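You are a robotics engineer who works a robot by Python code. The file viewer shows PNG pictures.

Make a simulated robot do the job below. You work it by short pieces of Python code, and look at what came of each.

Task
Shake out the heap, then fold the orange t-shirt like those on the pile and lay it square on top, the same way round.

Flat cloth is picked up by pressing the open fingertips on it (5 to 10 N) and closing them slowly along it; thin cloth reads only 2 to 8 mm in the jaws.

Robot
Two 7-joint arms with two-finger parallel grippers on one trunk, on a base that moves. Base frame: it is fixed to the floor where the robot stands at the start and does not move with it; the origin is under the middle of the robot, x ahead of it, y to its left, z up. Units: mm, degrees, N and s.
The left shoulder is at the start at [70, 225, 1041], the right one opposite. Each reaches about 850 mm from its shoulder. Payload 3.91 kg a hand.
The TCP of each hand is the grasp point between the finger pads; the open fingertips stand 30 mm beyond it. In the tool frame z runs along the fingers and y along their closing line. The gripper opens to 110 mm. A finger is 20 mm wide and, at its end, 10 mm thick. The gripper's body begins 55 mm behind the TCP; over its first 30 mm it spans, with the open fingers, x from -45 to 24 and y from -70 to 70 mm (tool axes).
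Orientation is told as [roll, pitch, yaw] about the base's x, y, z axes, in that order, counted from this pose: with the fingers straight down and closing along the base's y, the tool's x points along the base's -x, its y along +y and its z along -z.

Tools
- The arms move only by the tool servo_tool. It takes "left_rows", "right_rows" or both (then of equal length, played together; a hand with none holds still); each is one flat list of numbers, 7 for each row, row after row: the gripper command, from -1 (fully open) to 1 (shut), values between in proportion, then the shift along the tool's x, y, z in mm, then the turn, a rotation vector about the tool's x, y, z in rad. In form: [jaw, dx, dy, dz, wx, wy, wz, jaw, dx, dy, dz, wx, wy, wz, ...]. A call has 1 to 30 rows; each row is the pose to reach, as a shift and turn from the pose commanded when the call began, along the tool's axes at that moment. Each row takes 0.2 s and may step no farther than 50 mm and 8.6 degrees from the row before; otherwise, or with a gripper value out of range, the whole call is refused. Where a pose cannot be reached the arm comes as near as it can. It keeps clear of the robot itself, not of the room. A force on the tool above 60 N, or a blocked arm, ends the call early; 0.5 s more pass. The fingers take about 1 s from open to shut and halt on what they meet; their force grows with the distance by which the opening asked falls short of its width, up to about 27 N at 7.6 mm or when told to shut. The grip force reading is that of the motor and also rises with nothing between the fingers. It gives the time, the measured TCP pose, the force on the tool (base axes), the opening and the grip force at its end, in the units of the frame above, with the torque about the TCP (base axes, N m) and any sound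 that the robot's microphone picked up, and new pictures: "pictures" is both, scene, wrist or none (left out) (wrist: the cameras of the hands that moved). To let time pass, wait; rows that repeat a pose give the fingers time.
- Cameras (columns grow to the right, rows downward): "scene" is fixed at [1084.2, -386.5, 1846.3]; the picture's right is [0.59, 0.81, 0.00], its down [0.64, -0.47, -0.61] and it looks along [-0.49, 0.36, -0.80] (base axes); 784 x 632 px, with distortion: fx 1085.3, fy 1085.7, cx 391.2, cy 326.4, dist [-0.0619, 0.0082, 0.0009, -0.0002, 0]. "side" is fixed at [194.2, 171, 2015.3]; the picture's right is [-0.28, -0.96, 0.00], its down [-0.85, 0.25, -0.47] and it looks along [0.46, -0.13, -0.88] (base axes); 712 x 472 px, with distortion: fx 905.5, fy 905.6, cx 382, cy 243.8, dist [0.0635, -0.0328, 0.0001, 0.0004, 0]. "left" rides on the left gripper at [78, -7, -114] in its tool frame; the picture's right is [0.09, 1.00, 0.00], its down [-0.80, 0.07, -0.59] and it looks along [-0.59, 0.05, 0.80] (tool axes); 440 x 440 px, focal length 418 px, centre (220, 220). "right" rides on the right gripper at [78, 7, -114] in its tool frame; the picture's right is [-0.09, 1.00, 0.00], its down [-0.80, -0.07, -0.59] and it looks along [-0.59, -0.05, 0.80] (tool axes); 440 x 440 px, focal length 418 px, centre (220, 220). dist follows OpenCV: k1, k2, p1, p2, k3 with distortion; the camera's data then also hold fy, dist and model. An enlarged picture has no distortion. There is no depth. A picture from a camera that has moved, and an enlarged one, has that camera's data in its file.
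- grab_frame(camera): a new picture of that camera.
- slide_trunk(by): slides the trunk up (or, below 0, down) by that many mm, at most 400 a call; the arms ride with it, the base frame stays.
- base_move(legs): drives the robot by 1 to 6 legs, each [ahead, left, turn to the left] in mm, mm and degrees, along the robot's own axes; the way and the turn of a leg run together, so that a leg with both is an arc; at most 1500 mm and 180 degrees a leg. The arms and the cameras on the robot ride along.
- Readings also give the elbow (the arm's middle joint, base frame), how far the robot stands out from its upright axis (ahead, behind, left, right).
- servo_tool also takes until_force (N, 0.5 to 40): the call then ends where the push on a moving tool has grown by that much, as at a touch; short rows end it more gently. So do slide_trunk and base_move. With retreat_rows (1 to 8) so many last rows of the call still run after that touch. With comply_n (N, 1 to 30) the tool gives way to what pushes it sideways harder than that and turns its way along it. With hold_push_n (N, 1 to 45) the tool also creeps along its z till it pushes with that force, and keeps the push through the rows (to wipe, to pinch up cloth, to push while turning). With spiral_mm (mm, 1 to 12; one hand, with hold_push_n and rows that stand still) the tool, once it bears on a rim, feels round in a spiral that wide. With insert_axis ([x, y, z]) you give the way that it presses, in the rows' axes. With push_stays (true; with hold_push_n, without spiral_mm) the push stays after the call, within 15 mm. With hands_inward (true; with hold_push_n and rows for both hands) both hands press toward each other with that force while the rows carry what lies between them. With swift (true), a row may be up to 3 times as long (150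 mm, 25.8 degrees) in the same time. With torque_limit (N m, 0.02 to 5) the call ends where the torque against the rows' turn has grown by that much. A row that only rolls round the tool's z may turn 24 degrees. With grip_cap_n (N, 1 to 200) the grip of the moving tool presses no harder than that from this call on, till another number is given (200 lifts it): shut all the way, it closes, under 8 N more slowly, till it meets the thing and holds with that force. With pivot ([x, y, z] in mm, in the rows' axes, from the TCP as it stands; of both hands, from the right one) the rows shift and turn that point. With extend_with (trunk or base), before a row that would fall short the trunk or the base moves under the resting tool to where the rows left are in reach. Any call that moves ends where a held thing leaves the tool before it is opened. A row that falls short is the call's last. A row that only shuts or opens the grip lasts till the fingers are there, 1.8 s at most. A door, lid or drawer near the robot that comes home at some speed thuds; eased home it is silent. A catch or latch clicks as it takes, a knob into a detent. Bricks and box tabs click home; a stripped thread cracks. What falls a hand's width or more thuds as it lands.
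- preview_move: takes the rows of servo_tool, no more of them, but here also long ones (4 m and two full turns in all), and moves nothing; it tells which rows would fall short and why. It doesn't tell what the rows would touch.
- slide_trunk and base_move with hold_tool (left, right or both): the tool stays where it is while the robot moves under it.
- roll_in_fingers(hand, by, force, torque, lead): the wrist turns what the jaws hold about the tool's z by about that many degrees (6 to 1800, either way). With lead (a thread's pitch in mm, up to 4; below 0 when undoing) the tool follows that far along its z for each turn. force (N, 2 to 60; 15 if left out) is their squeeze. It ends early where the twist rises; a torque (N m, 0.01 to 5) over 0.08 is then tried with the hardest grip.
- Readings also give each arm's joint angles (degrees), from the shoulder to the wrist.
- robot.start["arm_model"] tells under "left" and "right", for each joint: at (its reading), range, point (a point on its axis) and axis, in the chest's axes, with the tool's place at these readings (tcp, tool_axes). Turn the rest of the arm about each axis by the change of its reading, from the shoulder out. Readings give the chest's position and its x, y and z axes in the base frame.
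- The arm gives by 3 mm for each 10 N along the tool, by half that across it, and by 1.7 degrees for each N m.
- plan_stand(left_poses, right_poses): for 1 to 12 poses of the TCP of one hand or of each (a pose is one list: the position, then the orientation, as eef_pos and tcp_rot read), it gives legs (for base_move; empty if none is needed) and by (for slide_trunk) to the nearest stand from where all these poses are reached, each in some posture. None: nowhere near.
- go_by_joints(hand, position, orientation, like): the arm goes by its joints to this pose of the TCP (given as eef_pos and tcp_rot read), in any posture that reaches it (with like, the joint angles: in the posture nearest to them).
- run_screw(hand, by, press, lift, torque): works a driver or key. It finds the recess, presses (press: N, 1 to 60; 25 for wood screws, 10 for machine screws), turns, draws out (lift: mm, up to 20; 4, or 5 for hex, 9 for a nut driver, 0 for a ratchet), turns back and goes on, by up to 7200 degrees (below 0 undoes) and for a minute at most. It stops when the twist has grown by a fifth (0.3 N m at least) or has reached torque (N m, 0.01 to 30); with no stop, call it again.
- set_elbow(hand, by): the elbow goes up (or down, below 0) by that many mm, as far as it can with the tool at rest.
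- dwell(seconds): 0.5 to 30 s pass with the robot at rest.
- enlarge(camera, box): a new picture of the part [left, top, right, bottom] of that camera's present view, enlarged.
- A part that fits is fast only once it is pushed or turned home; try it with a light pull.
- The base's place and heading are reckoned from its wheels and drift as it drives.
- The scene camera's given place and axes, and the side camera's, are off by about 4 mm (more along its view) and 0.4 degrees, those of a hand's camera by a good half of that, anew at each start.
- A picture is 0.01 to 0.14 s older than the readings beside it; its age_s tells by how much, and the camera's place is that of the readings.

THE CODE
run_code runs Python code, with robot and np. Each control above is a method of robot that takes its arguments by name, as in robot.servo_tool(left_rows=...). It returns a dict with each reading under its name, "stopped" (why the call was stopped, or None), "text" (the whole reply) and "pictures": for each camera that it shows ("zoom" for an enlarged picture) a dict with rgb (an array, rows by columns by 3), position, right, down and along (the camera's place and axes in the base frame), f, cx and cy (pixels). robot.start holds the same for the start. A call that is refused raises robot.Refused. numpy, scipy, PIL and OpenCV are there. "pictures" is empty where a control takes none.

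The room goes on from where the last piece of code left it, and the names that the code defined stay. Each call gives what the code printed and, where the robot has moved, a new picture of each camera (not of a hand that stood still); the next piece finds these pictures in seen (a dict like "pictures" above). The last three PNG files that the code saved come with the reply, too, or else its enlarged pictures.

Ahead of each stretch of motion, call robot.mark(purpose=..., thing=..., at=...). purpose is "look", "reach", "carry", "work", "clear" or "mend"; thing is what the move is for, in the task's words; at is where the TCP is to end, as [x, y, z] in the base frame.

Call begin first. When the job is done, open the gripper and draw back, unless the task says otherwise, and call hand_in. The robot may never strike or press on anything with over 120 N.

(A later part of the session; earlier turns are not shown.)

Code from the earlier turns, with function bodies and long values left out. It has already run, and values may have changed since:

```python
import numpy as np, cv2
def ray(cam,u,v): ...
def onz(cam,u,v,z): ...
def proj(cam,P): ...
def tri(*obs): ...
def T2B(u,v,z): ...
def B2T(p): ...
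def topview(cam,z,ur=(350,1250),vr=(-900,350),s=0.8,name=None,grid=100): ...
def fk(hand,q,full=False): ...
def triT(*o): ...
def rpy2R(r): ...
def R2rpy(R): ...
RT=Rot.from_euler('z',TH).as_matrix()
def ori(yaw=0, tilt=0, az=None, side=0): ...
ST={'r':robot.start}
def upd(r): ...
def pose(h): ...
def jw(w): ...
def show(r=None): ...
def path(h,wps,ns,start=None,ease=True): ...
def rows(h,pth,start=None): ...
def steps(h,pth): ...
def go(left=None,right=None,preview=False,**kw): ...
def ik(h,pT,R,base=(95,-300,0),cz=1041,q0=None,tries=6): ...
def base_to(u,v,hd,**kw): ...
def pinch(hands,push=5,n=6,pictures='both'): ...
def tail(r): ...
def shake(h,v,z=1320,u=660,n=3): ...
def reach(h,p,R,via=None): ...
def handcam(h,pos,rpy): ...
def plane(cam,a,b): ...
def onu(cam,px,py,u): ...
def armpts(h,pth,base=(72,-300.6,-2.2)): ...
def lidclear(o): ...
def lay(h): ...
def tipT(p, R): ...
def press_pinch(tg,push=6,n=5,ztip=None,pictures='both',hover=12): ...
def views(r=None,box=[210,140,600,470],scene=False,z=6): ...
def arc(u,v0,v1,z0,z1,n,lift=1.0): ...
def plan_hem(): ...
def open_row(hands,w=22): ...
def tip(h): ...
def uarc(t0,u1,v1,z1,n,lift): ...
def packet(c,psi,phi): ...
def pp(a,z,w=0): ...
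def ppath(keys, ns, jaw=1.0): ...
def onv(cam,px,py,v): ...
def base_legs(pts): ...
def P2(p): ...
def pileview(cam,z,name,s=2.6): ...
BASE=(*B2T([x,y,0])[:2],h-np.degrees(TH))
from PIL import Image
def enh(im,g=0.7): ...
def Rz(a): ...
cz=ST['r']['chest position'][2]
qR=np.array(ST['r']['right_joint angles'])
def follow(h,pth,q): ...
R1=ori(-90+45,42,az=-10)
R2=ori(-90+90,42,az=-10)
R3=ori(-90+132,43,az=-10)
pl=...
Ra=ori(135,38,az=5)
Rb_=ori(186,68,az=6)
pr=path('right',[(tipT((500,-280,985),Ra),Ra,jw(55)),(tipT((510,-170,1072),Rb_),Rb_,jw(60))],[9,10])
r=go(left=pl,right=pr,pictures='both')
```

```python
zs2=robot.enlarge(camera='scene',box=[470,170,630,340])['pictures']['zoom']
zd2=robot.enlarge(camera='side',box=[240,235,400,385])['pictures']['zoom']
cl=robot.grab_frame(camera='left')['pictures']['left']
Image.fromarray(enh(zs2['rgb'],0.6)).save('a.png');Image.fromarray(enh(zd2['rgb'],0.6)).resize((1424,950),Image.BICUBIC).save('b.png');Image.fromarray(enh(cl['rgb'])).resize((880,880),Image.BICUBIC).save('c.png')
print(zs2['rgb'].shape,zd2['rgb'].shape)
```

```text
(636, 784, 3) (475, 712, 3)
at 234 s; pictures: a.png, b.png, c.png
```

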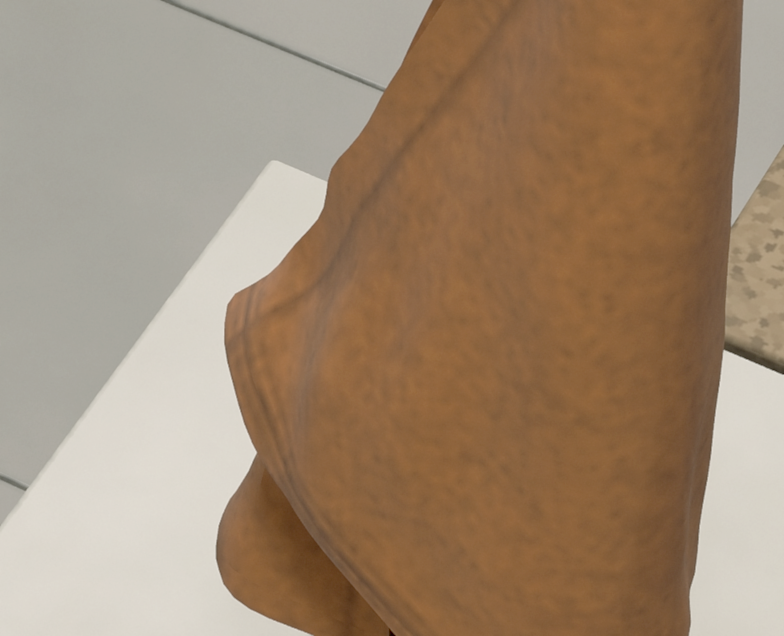

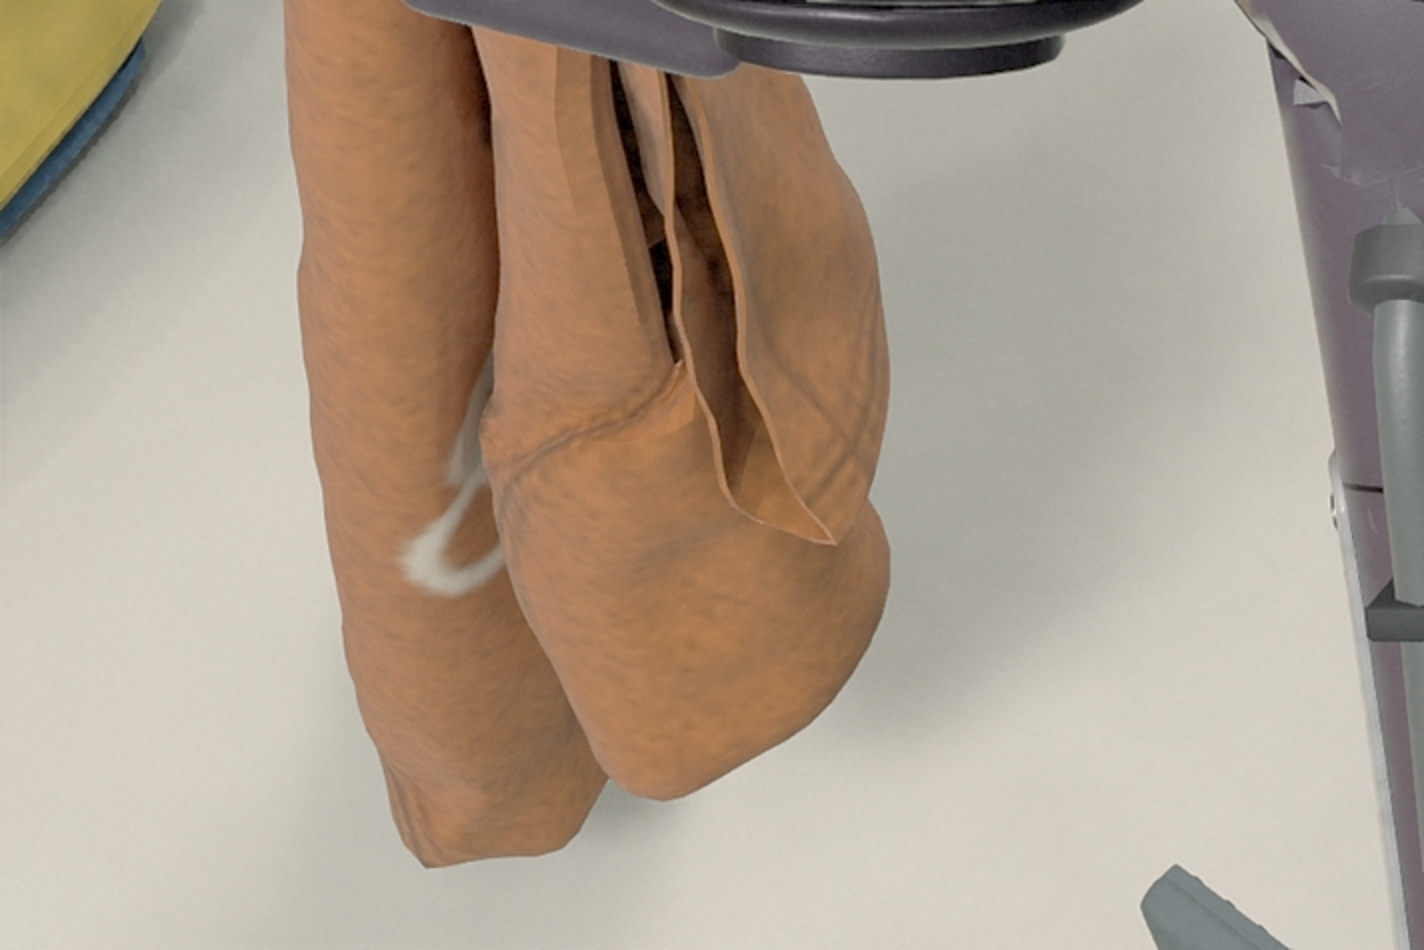

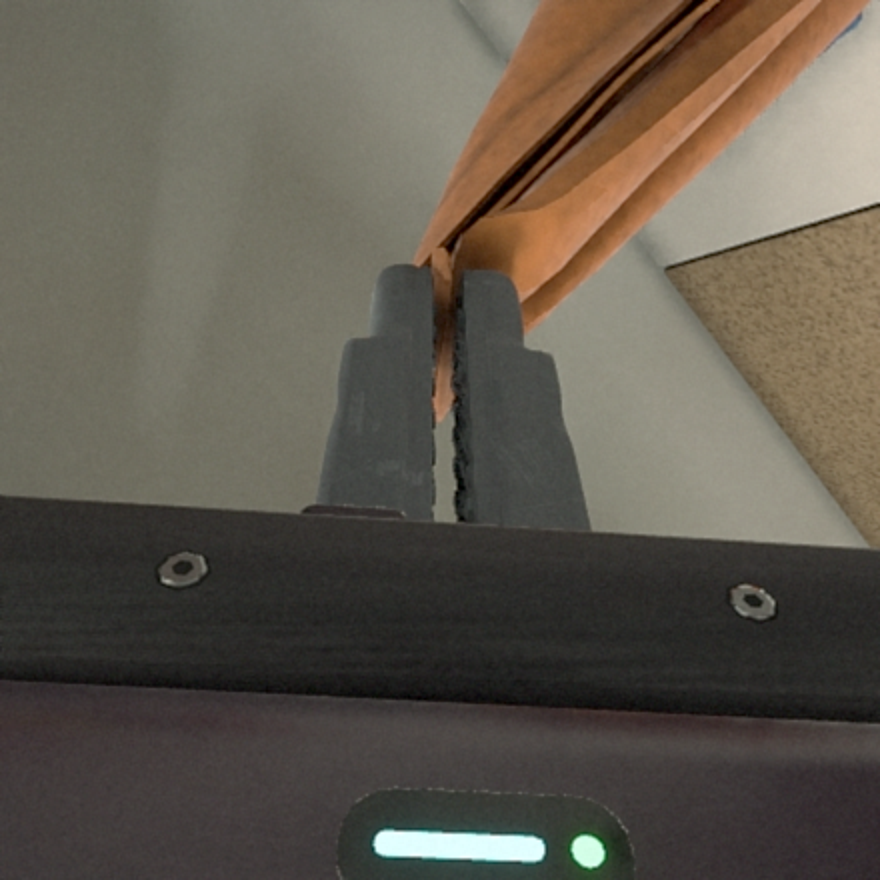

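```python
print('corner',triT((zs2,240,291),(zd2,835/2,545/2)))
print('stitch/seam',triT((zs2,240,340),(zd2,862/2,455/2)))
print('hem kink',triT((zs2,325,215),(zd2,742/2,365/2)))
cr=robot.enlarge(camera='right',box=[60,0,300,240])['pictures']['zoom']
Image.fromarray(enh(cr['rgb'])).resize((880,880),Image.BICUBIC).save('c.png')
# side-view features at the corner's height
for nm,p in (('corner',(835,545)),('inner layer',(735,505)),('armpit',(680,365)),('sleeve bulge',(660,800)),('sleeve right',(888,560))):
    for z in (1060,1040,1000,960): print(nm,z,B2T(onz(zd2,p[0]/2,p[1]/2,z)).round(),end=' | ')
    print()
print(triT((zs2,218,555),(zd2,660/2,800/2)),triT((zs2,218,555),(zd2,800/2,735/2)))
print(tip('right'))
```

```text
corner (array([ 594.6, -131.9, 1075.4]), [2.4, 2.4])
stitch/seam (array([ 603.8, -146.7, 1076.8]), [1.0, 1.0])
hem kink (array([ 615.5, -131.4, 1115.4]), [1.0, 1.0])
corner 1060 [ 598. -137. 1060.] | corner 1040 [ 606. -141. 1040.] | corner 1000 [ 620. -151. 1000.] | corner 960 [ 635. -160.  960.] | 
inner layer 1060 [ 616. -127. 1060.] | inner layer 1040 [ 624. -132. 1040.] | inner layer 1000 [ 639. -141. 1000.] | inner layer 960 [ 655. -149.  960.] | 
armpit 1060 [ 645. -136. 1060.] | armpit 1040 [ 653. -141. 1040.] | armpit 1000 [ 670. -150. 1000.] | armpit 960 [ 686. -159.  960.] | 
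sleeve bulge 1060 [ 579.  -83. 1060.] | sleeve bulge 1040 [ 586.  -86. 1040.] | sleeve bulge 1000 [ 600.  -93. 1000.] | sleeve bulge 960 [ 614. -100.  960.] | 
sleeve right 1060 [ 590. -142. 1060.] | sleeve right 1040 [ 597. -147. 1040.] | sleeve right 1000 [ 612. -157. 1000.] | sleeve right 960 [ 626. -166.  960.] | 
(array([ 605.1, -108.8,  951.7]), [13.1, 13.1]) (array([ 602.1, -129.2,  969.1]), [2.3, 2.3])
[ 510.1 -169.9 1072.4]
at 234 s; pictures: c.png
```

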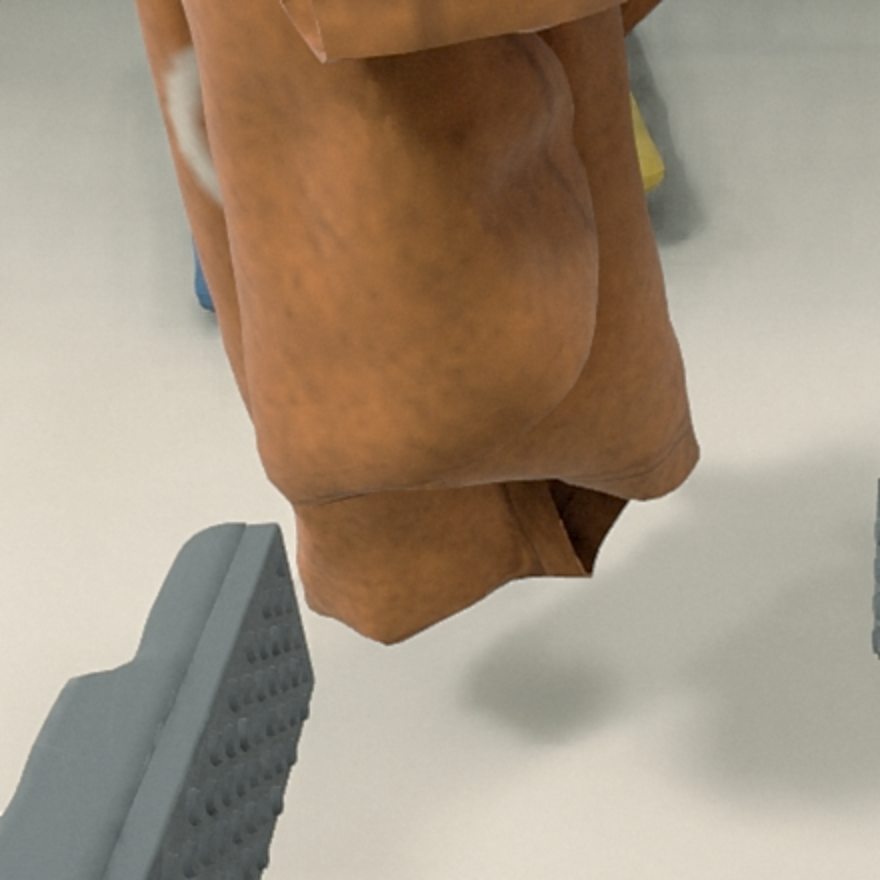

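```python
print(cr['rgb'].shape)
print(triT((cr,325/2,62/2),(zs2,240,291)),triT((cr,325/2,62/2),(zd2,835/2,545/2)),triT((cr,325/2,62/2),(zs2,240,291),(zd2,835/2,545/2)))
for px in ((480,40),(620,5)): print([B2T(onz(cr,px[0]/2,px[1]/2,z)).round() for z in (1075,1068,1060)])
Rg=ori(180,70,az=0)
pr=path('right',[(tipT((575,-146,1096),Rg),Rg,jw(78)),(tipT((626,-143,1083),Rg),Rg,jw(78))],[5,4])
r=go(right=pr,preview=True)
```

```text
(440, 440, 3)
(array([ 596.8, -129.6, 1076.7]), [1.3, 1.3]) (array([ 589.6, -131.2, 1082.5]), [0.4, 0.4]) (array([ 594.6, -131.1, 1077.4]), [2.4, 2.5, 3.2])
[array([ 605., -149., 1075.]), array([ 616., -146., 1068.]), array([ 628., -144., 1060.])]
[array([ 612., -167., 1075.]), array([ 623., -166., 1068.]), array([ 636., -165., 1060.])]
[('right', (np.float64(17.5), np.float64(1.3)))]
right hand would fall short: row 8 (row 8: the arm would meet the robot's body; short by 7.0 mm and 0.0 degrees; another posture of the arm reaches the last pose; with extend_with the robot looks for a place from which the rows are in reach)
at 234 s; pictures: scene, side
```

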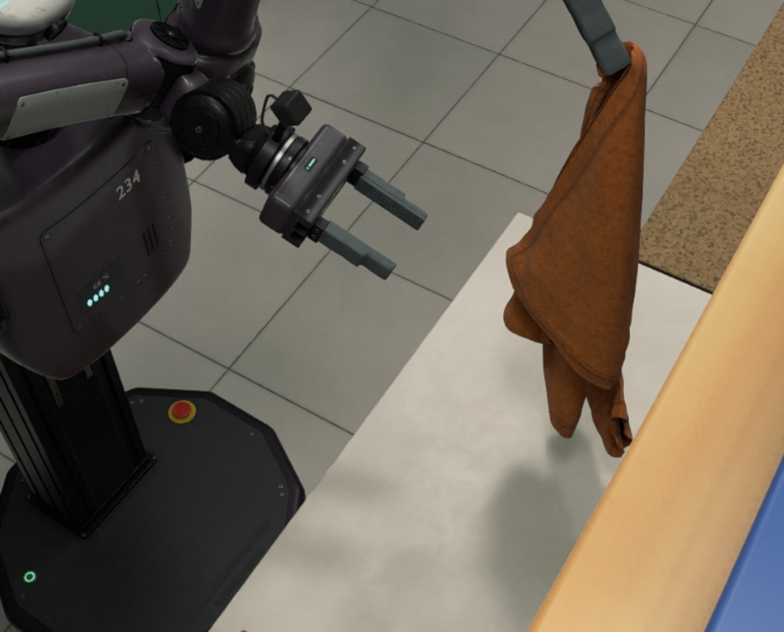

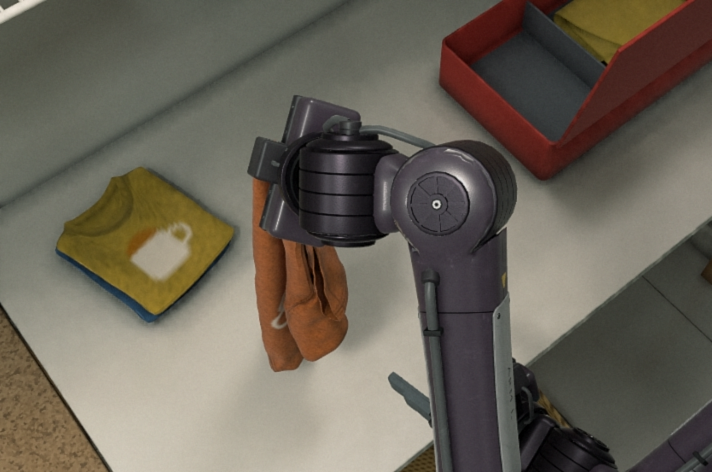

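```python
for az,tilt in ((4,70),(7,70),(4,76),(7,76),(10,72)):
    Rg=ori(180+az,tilt,az=az)
    pr=path('right',[(tipT((575,-150,1096),Rg),Rg,jw(78)),(tipT((626,-143,1083),Rg),Rg,jw(78))],[5,4])
    print(az,tilt,robot.preview_move(right_rows=rows('right',pr))['text'])
```

```text
4 70 every row is in reach
7 70 every row is in reach
4 76 every row is in reach
7 76 every row is in reach
10 72 every row is in reach
at 234 s; pictures: scene, side
```

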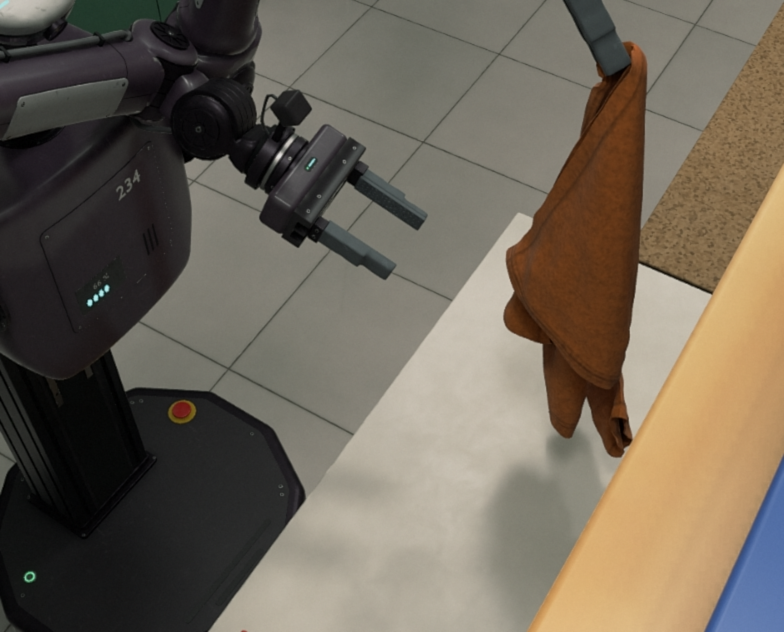

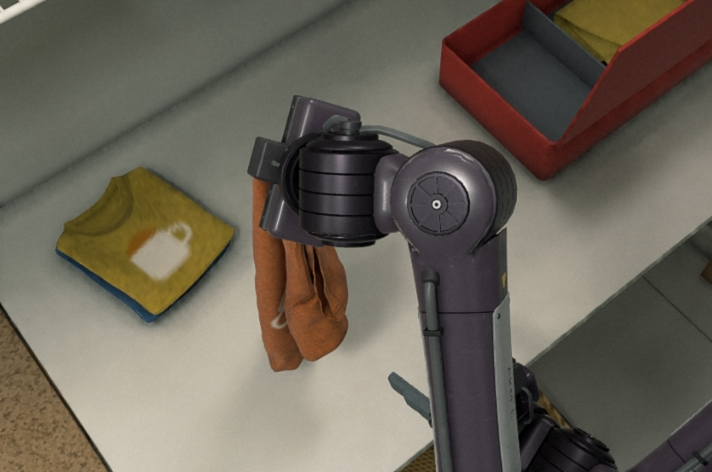

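```python
Rg=ori(184,72,az=4)
pr=path('right',[(tipT((575,-149,1095),Rg),Rg,jw(76)),(tipT((624,-144,1083),Rg),Rg,jw(76))],[5,4])
robot.mark(purpose='reach',thing='orange t-shirt (free hem corner)',at=T2B(*pr[-1][0]).round().tolist())
r=go(right=pr,pictures='both');tail(r)
zs2=robot.enlarge(camera='scene',box=[430,170,630,340])['pictures']['zoom']
zd2=robot.enlarge(camera='side',box=[240,235,400,385])['pictures']['zoom']
Image.fromarray(enh(zs2['rgb'],0.6)).save('a.png');Image.fromarray(enh(zd2['rgb'],0.6)).save('b.png')
```

```text
t 236.6 stopped None
  left T [ 644.3 -123.8 1346.9] rot [-36.4, -24.8, 72.6] F [1.2, -0.5, 0.3] w 3.9 g 24.2 q [160.4, 5.2, -132.3, 41.0, -83.7, 51.9, 164.9] elb [ 268.1  -37.  1320. ]
  right T [ 595.3 -145.6 1092.8] rot [0.2, 72.1, -153.3] F [-1.4, -1.5, -0.8] w 75.7 g 0.1 q [151.2, -11.6, -109.0, 96.0, -69.2, -14.1, 14.8] elb [ 289.4 -421.  1292. ]
   >> stops so far: 1
at 237 s; pictures: scene, right, side, a.png, b.png
```

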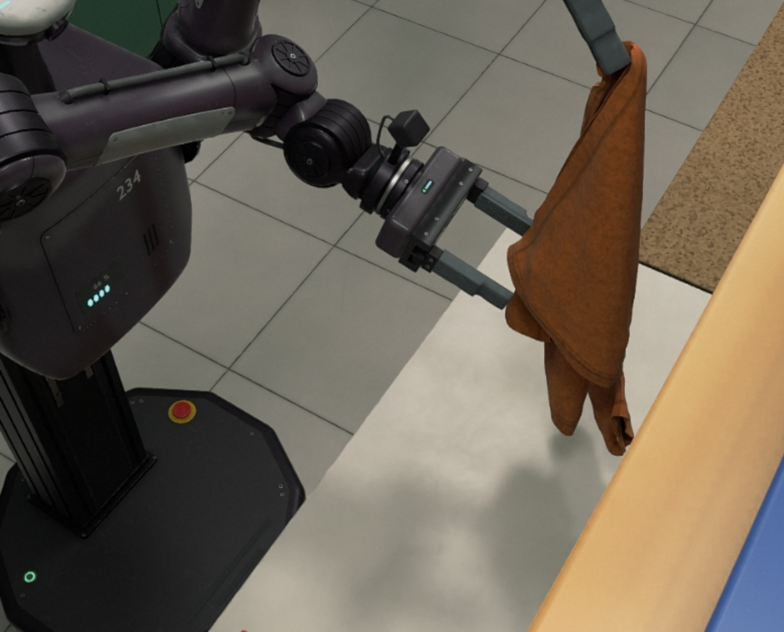

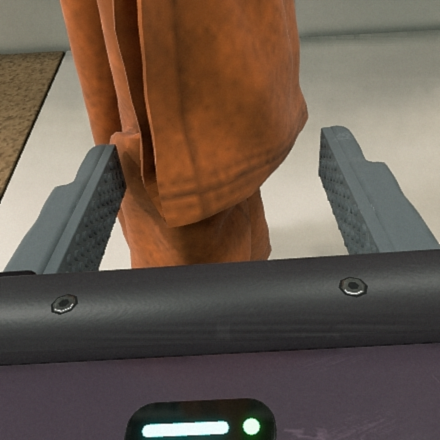

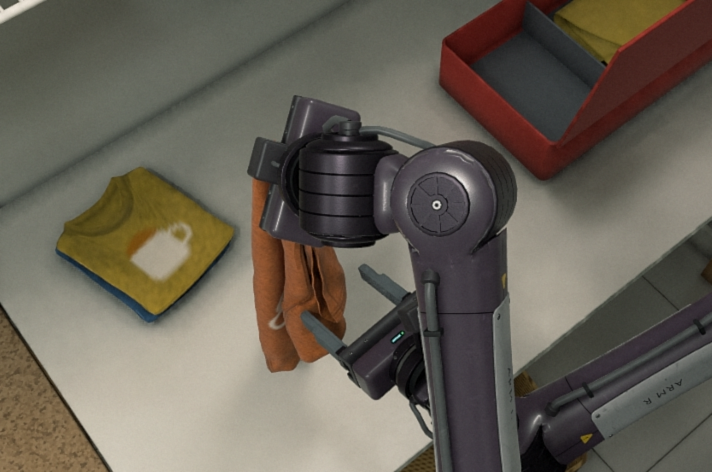

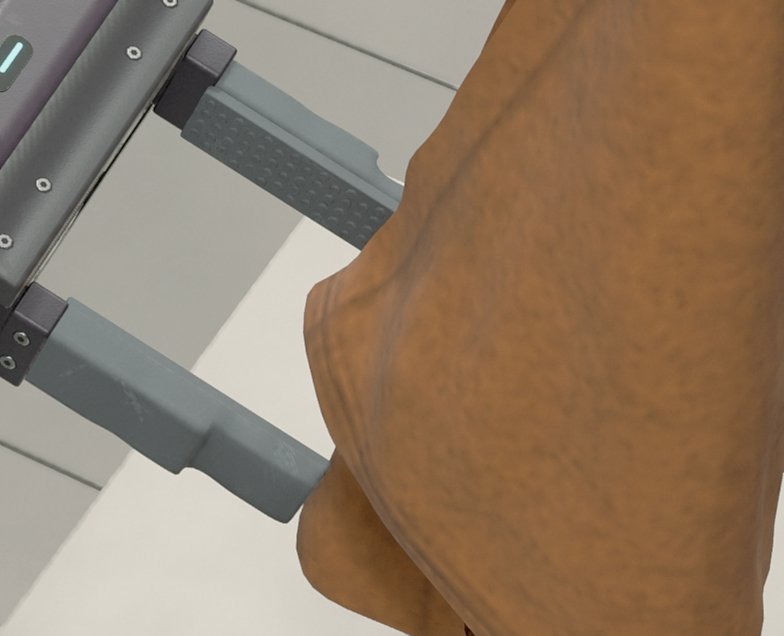

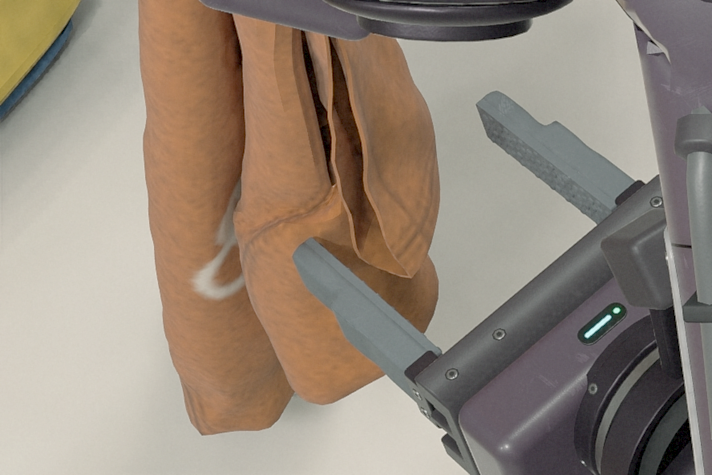

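```python
pr=path('right',[(tipT((628,-142,1083),Rg),Rg,1.0),(None,None,1.0)],[6,3],ease=False)
r=go(right=pr,pictures='both');tail(r)
zs2=robot.enlarge(camera='scene',box=[430,170,630,340])['pictures']['zoom']
zd2=robot.enlarge(camera='side',box=[240,235,400,385])['pictures']['zoom']
Image.fromarray(enh(zs2['rgb'],0.6)).save('a.png');Image.fromarray(enh(zd2['rgb'],0.6)).save('b.png')
```

```text
t 245.4 stopped None
  left T [ 644.8 -124.1 1346.7] rot [-36.3, -24.8, 72.6] F [1.7, -0.2, -0.1] w 3.9 g 24.3 q [160.3, 5.1, -132.4, 41.0, -83.7, 51.9, 164.9] elb [ 268.1  -37.  1320. ]
  right T [ 599.5 -144.  1092.2] rot [0.9, 72.0, -152.6] F [-1.3, -1.3, -0.9] w 3.1 g 4.7 q [150.8, -12.0, -109.3, 95.0, -68.9, -14.0, 14.0] elb [ 291.5 -418.7 1291. ]
   >> stops so far: 1
at 245 s; pictures: scene, right, side, a.png, b.png
```

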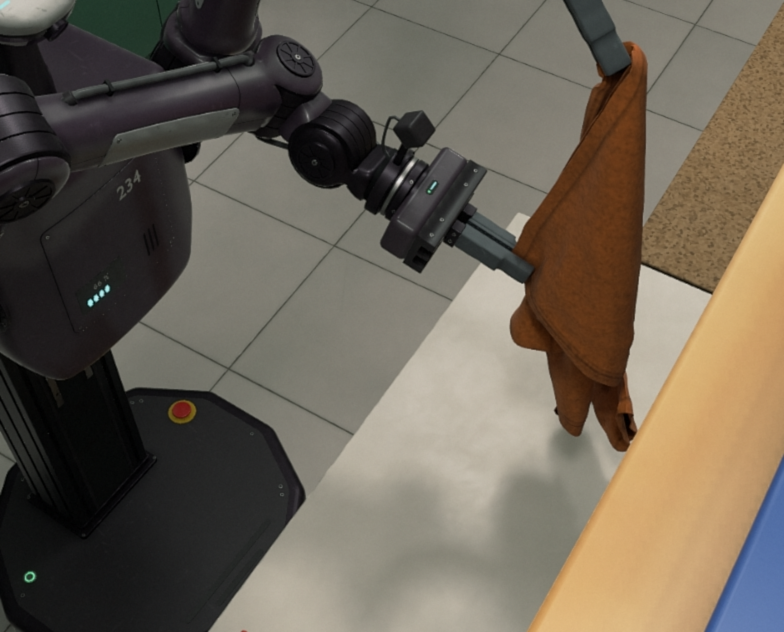

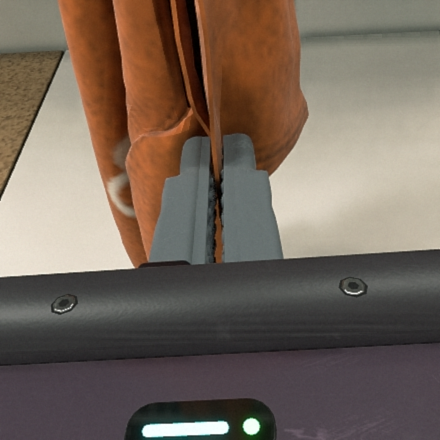

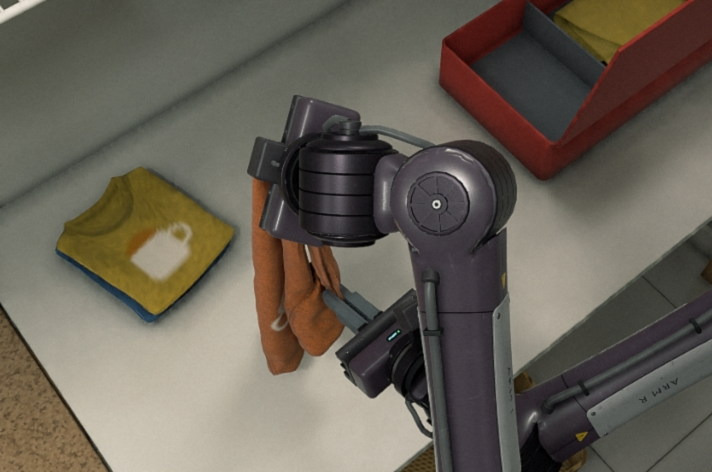

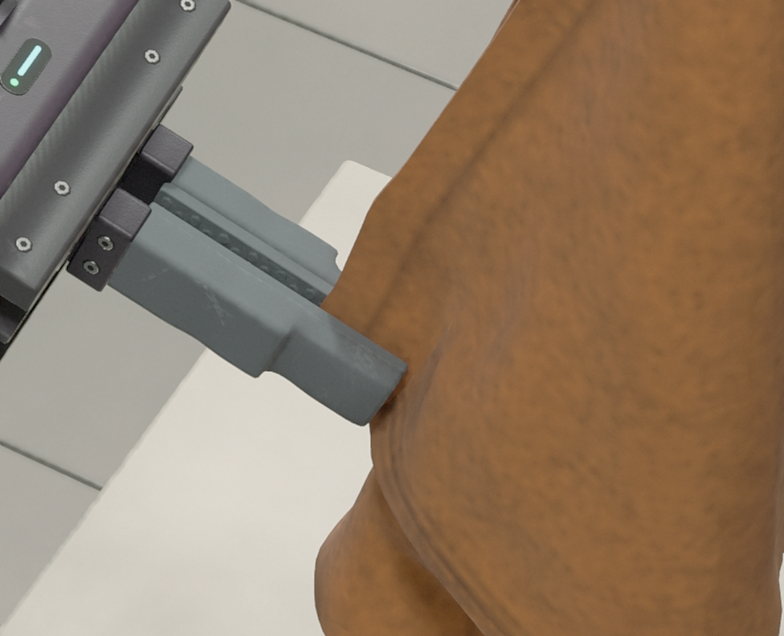

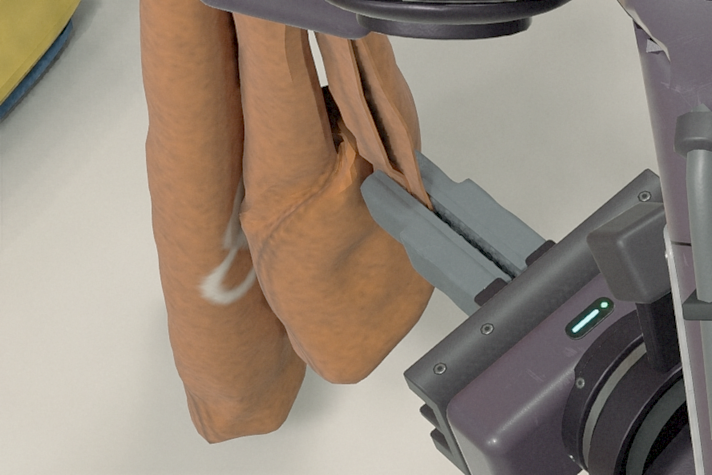

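```python
tl0=tip('left');tr0=tip('right');print(tl0,tr0,np.linalg.norm(tl0-tr0))
L1=ori(0,47,az=-8);L2=ori(-45,54,az=-4);L3=ori(-90,62,az=0)
pl=path('left',[(tipT((664,-130,1324),L1),L1,1),(tipT((662,-132,1322),L2),L2,1),(tipT((660,-135,1320),L3),L3,1)],[7,7,7])
A1=ori(208,70,az=3);A2=ori(240,66,az=2);A3=ori(270,62,az=0)
pr=path('right',[(tipT((612,-235,1112),A1),A1,1),(tipT((630,-350,1200),A2),A2,1),(tipT((660,-403,1320),A3),A3,1)],[7,7,7])
def tp(x): return x[0]+30*(RT.T@x[1])[:,2]
print([int(np.linalg.norm(tp(a)-tp(b))) for a,b in zip(pl,pr)])
r=go(left=pl,right=pr,preview=True)
o=armpts('right',pr,base=BASE);print(lidclear(o),o[-1][1].round())
```

```text
[ 664.9 -127.6 1324.8] [ 627.9 -142.  1082.9] 245.05431503875803
[243, 242, 241, 241, 241, 241, 242, 242, 243, 244, 245, 247, 250, 251, 252, 253, 254, 257, 261, 264, 267]
[('left', (np.float64(1.5), np.float64(6.8))), ('right', (np.float64(23.9), np.float64(4.7)))]
every row is in reach
[344, 345, 346, 334, 318, 301, 286, 268, 249, 230, 213, 200, 192, 190, 193, 201, 202, 201, 198, 197, 198] [ 168.   19. -123.   78.  -64.   21. -121.]
at 245 s; pictures: scene, side
```

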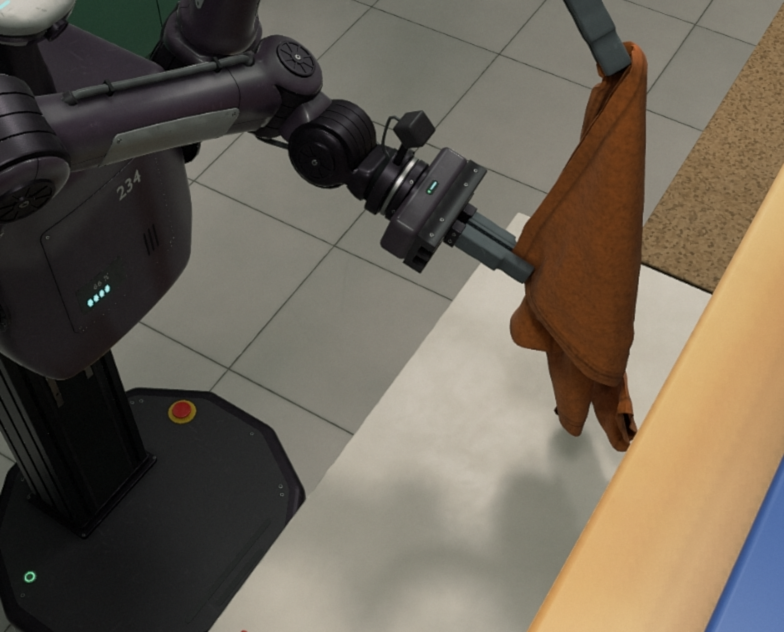

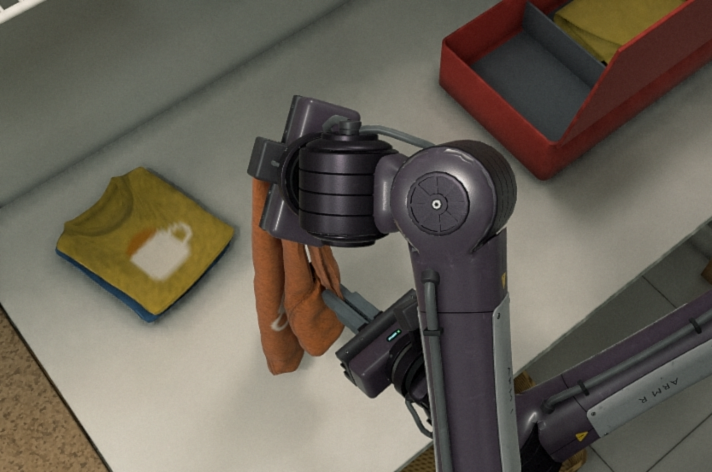

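```python
robot.mark(purpose='mend',thing='orange t-shirt (spread it by the hem)',at=T2B(*pr[-1][0]).round().tolist())
r=go(left=pl,right=pr,pictures='both');tail(r)
```

```text
t 250.1 stopped None
  left T [ 633.9 -136.2 1333.8] rot [61.9, 0.3, -67.6] F [0.3, 0.3, -1.4] w 3.9 g 23.9 q [166.7, 22.6, -118.2, 79.0, -71.7, 16.7, 56.1] elb [ 230.8   50.9 1315. ]
  right T [ 633.3 -405.  1332.8] rot [62.1, 0.1, -67.8] F [-0.8, -0.3, -1.3] w 3.1 g 5.3 q [164.5, 21.2, -115.9, 77.7, -70.4, 16.3, -123.7] elb [ 224.1 -589.9 1315. ]
   >> stops so far: 1
at 250 s; pictures: scene, right, left, side
```

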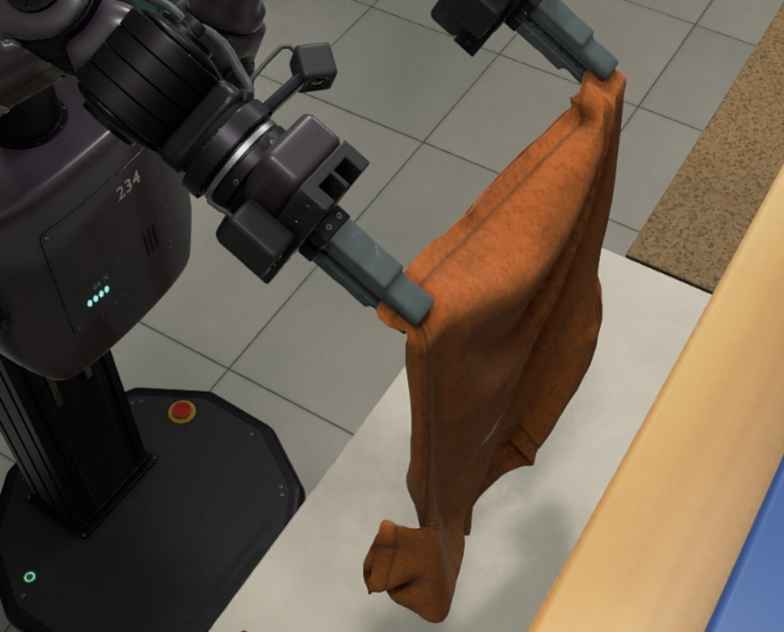

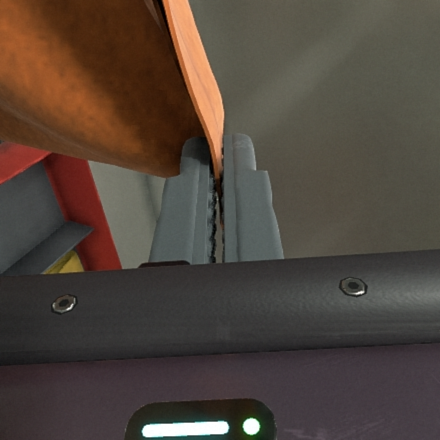

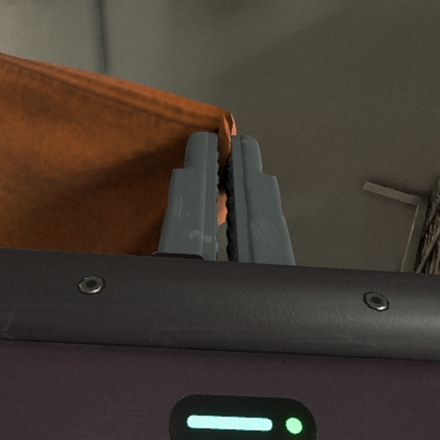

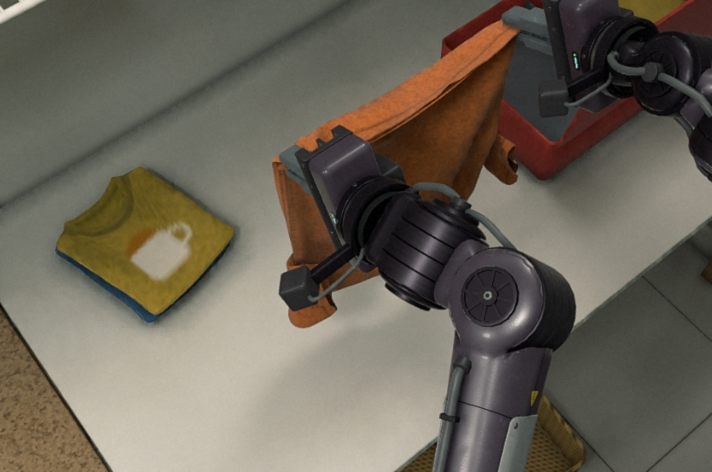

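```python
print(r['text'])
zs2=robot.enlarge(camera='scene',box=[320,330,640,632])['pictures']['zoom']
zs3=robot.enlarge(camera='scene',box=[520,30,660,170])['pictures']['zoom']
zd2=robot.enlarge(camera='side',box=[250,0,560,340])['pictures']['zoom']
Image.fromarray(enh(zs2['rgb'],0.6)).save('a.png');Image.fromarray(enh(zd2['rgb'],0.6)).resize((1424,950),Image.BICUBIC).save('b.png');Image.fromarray(enh(zs3['rgb'],0.6)).save('c.png')
```

```text
t: 250.1
left_eef_pos: [638.0, 115.6, 1333.8]
left_tcp_rot: [61.9, 0.3, -67.6]
left_contact_force: [0.3, 0.3, -1.4]
left_ft_torque: [0.27, -0.03, -0.15]
left_width: 3.9
left_grasp_force: 23.9
left_joint angles: [166.7, 22.6, -118.2, 79.0, -71.7, 16.7, 56.1]
left_elbow: [194.0, 135.0, 1315.0]
right_eef_pos: [739.8, -133.1, 1332.8]
right_tcp_rot: [62.1, 0.1, -67.8]
right_contact_force: [-0.8, -0.3, -1.3]
right_ft_torque: [-0.17, -0.24, 0.0]
right_width: 3.1
right_grasp_force: 5.3
right_joint angles: [164.5, 21.2, -115.9, 77.7, -70.4, 16.3, -123.7]
right_elbow: [432.0, -460.0, 1315.0]
left joints allow a turn about the tool's z of: [230.0, -120.0]
right joints allow a turn about the tool's z of: [300.0, -50.0]
trunk travel left (down, up): [-536.0, 404.0]
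robot x, y, heading: [172.9, -215.5, 20.9]
stands out: [590.0, 260.0, 400.0, 400.0]
chest position: [177.9, -217.3, 1041.0]
chest axes: [[0.9344, 0.3563, -0.0032], [-0.3563, 0.9344, -0.0005], [0.0029, 0.0016, 1.0]]
stops so far: 1
at 253 s; pictures: a.png, b.png, c.png
```

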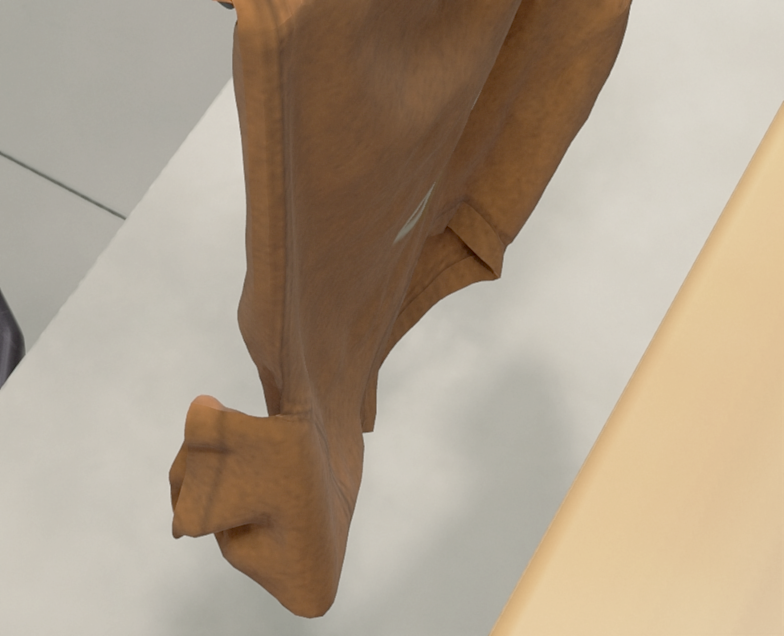

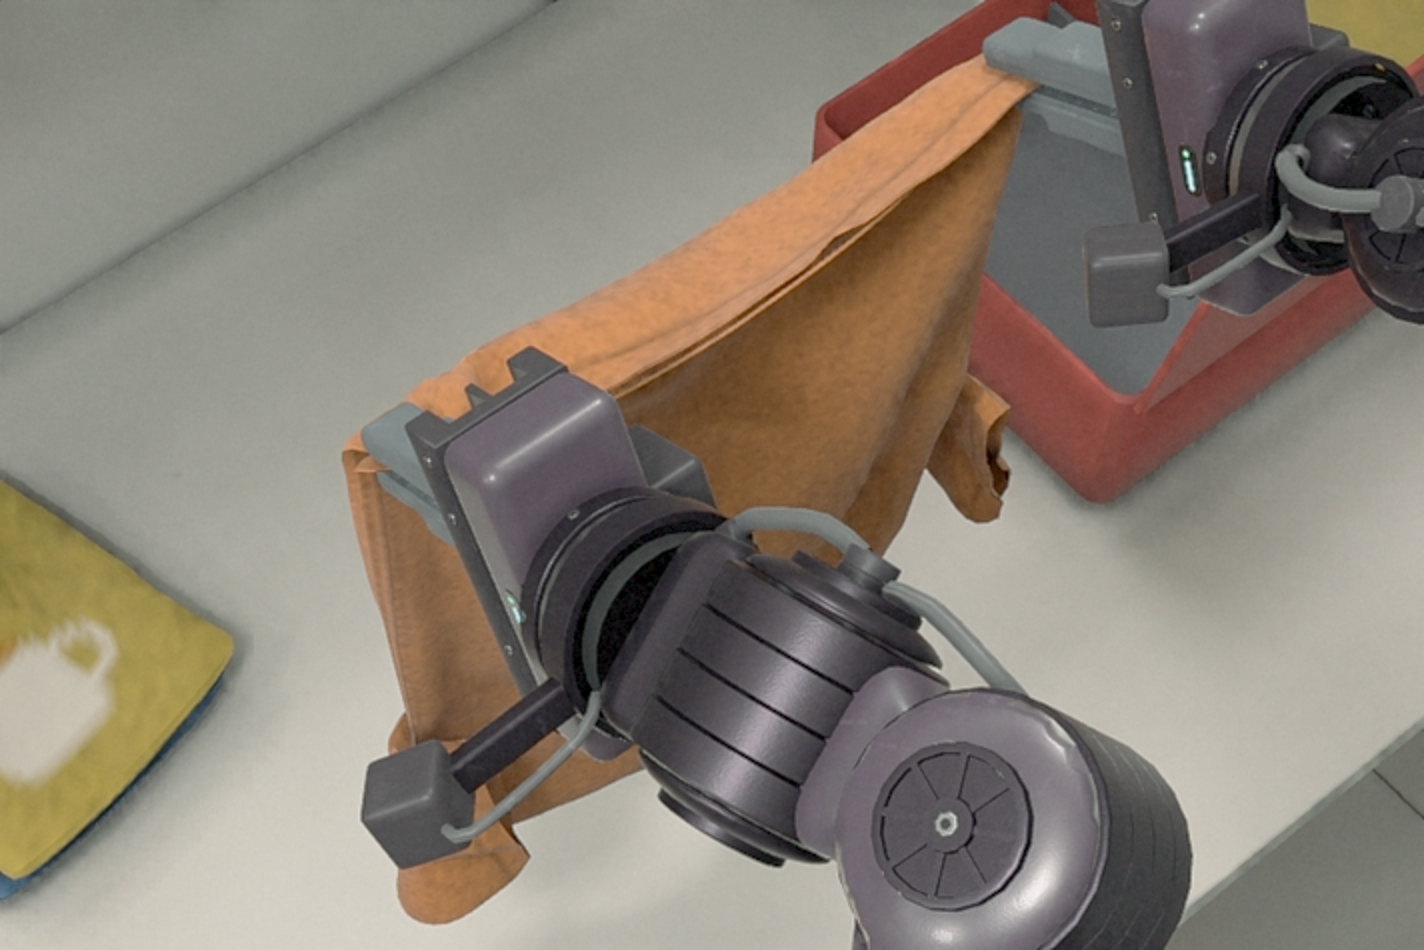

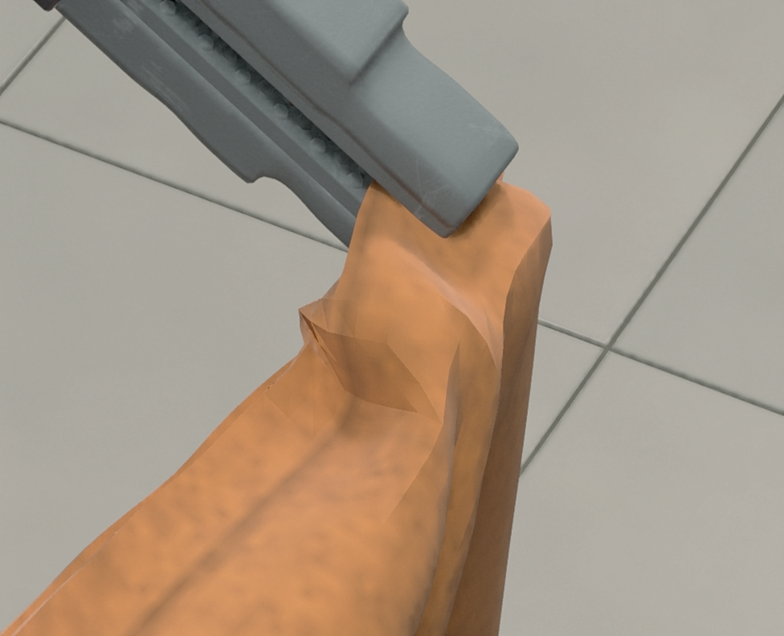

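```python
def shake2(v,z=1320,u=660,n=2):
    out=[(np.array(tipT((u,v,z),ori(-90,62,az=0))),ori(-90,62,az=0),1.0)]*2
    c=tipT((u,v,z),ori(-90,62,az=0))
    for k in range(n):
        for du,dz,t in ((20,38,71),(20,38,71),(-20,-38,53),(-20,-38,53)):
            out.append((c+np.array([du,0,dz]),ori(-90,t,az=0),1.0))
    out+=[(c,ori(-90,62,az=0),1.0)]*2
    return out
pl=shake2(-133,z=1310);pr=shake2(-407,z=1310)
r=go(left=pl,right=pr,preview=True)
```

```text
[('left', (np.float64(85.9), np.float64(18.0))), ('right', (np.float64(85.9), np.float64(18.0)))]
every row is in reach
at 253 s; pictures: scene, side
```

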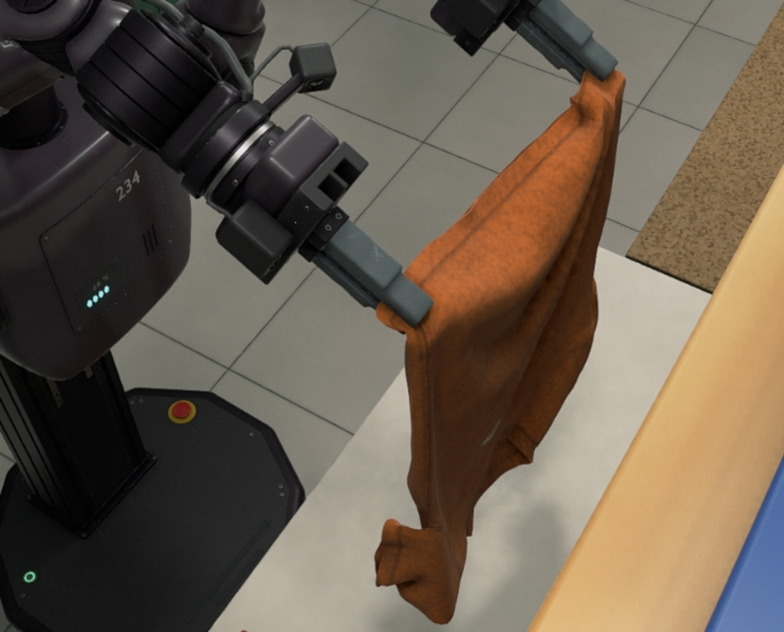

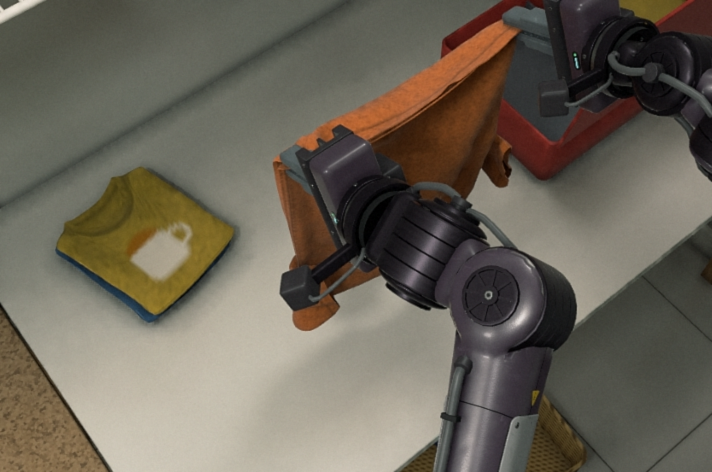

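```python
robot.mark(purpose='mend',thing='orange t-shirt (shake it out again)',at=T2B(*pr[-1][0]).round().tolist())
r=go(left=pl,right=pr,swift=True,grip_cap_n=200,pictures='both');tail(r)
zs2=robot.enlarge(camera='scene',box=[320,330,640,632])['pictures']['zoom']
zs3=robot.enlarge(camera='scene',box=[520,30,660,170])['pictures']['zoom']
zd2=robot.enlarge(camera='side',box=[250,0,560,340])['pictures']['zoom']
Image.fromarray(enh(zs2['rgb'],0.6)).save('a.png');Image.fromarray(enh(zd2['rgb'],0.6)).resize((1424,950),Image.BICUBIC).save('b.png');Image.fromarray(enh(zs3['rgb'],0.6)).save('c.png')
```

```text
t 256.3 stopped None
  left T [ 633.6 -132.2 1324.2] rot [62.0, -0.3, -67.8] F [-0.6, 0.6, -0.9] w 3.5 g 23.7 q [163.5, 26.0, -112.9, 81.0, -74.7, 12.2, 55.5] elb [ 243.6   66.2 1305. ]
  right T [ 632.8 -407.3 1323.8] rot [62.0, 0.5, -67.8] F [-1.4, 0.5, -1.5] w 3.1 g 5.2 q [161.6, 23.5, -111.2, 79.1, -73.3, 12.5, -124.4] elb [ 235.7 -601.2 1307. ]
   >> stops so far: 1
at 257 s; pictures: scene, right, left, side, a.png, b.png, c.png
```

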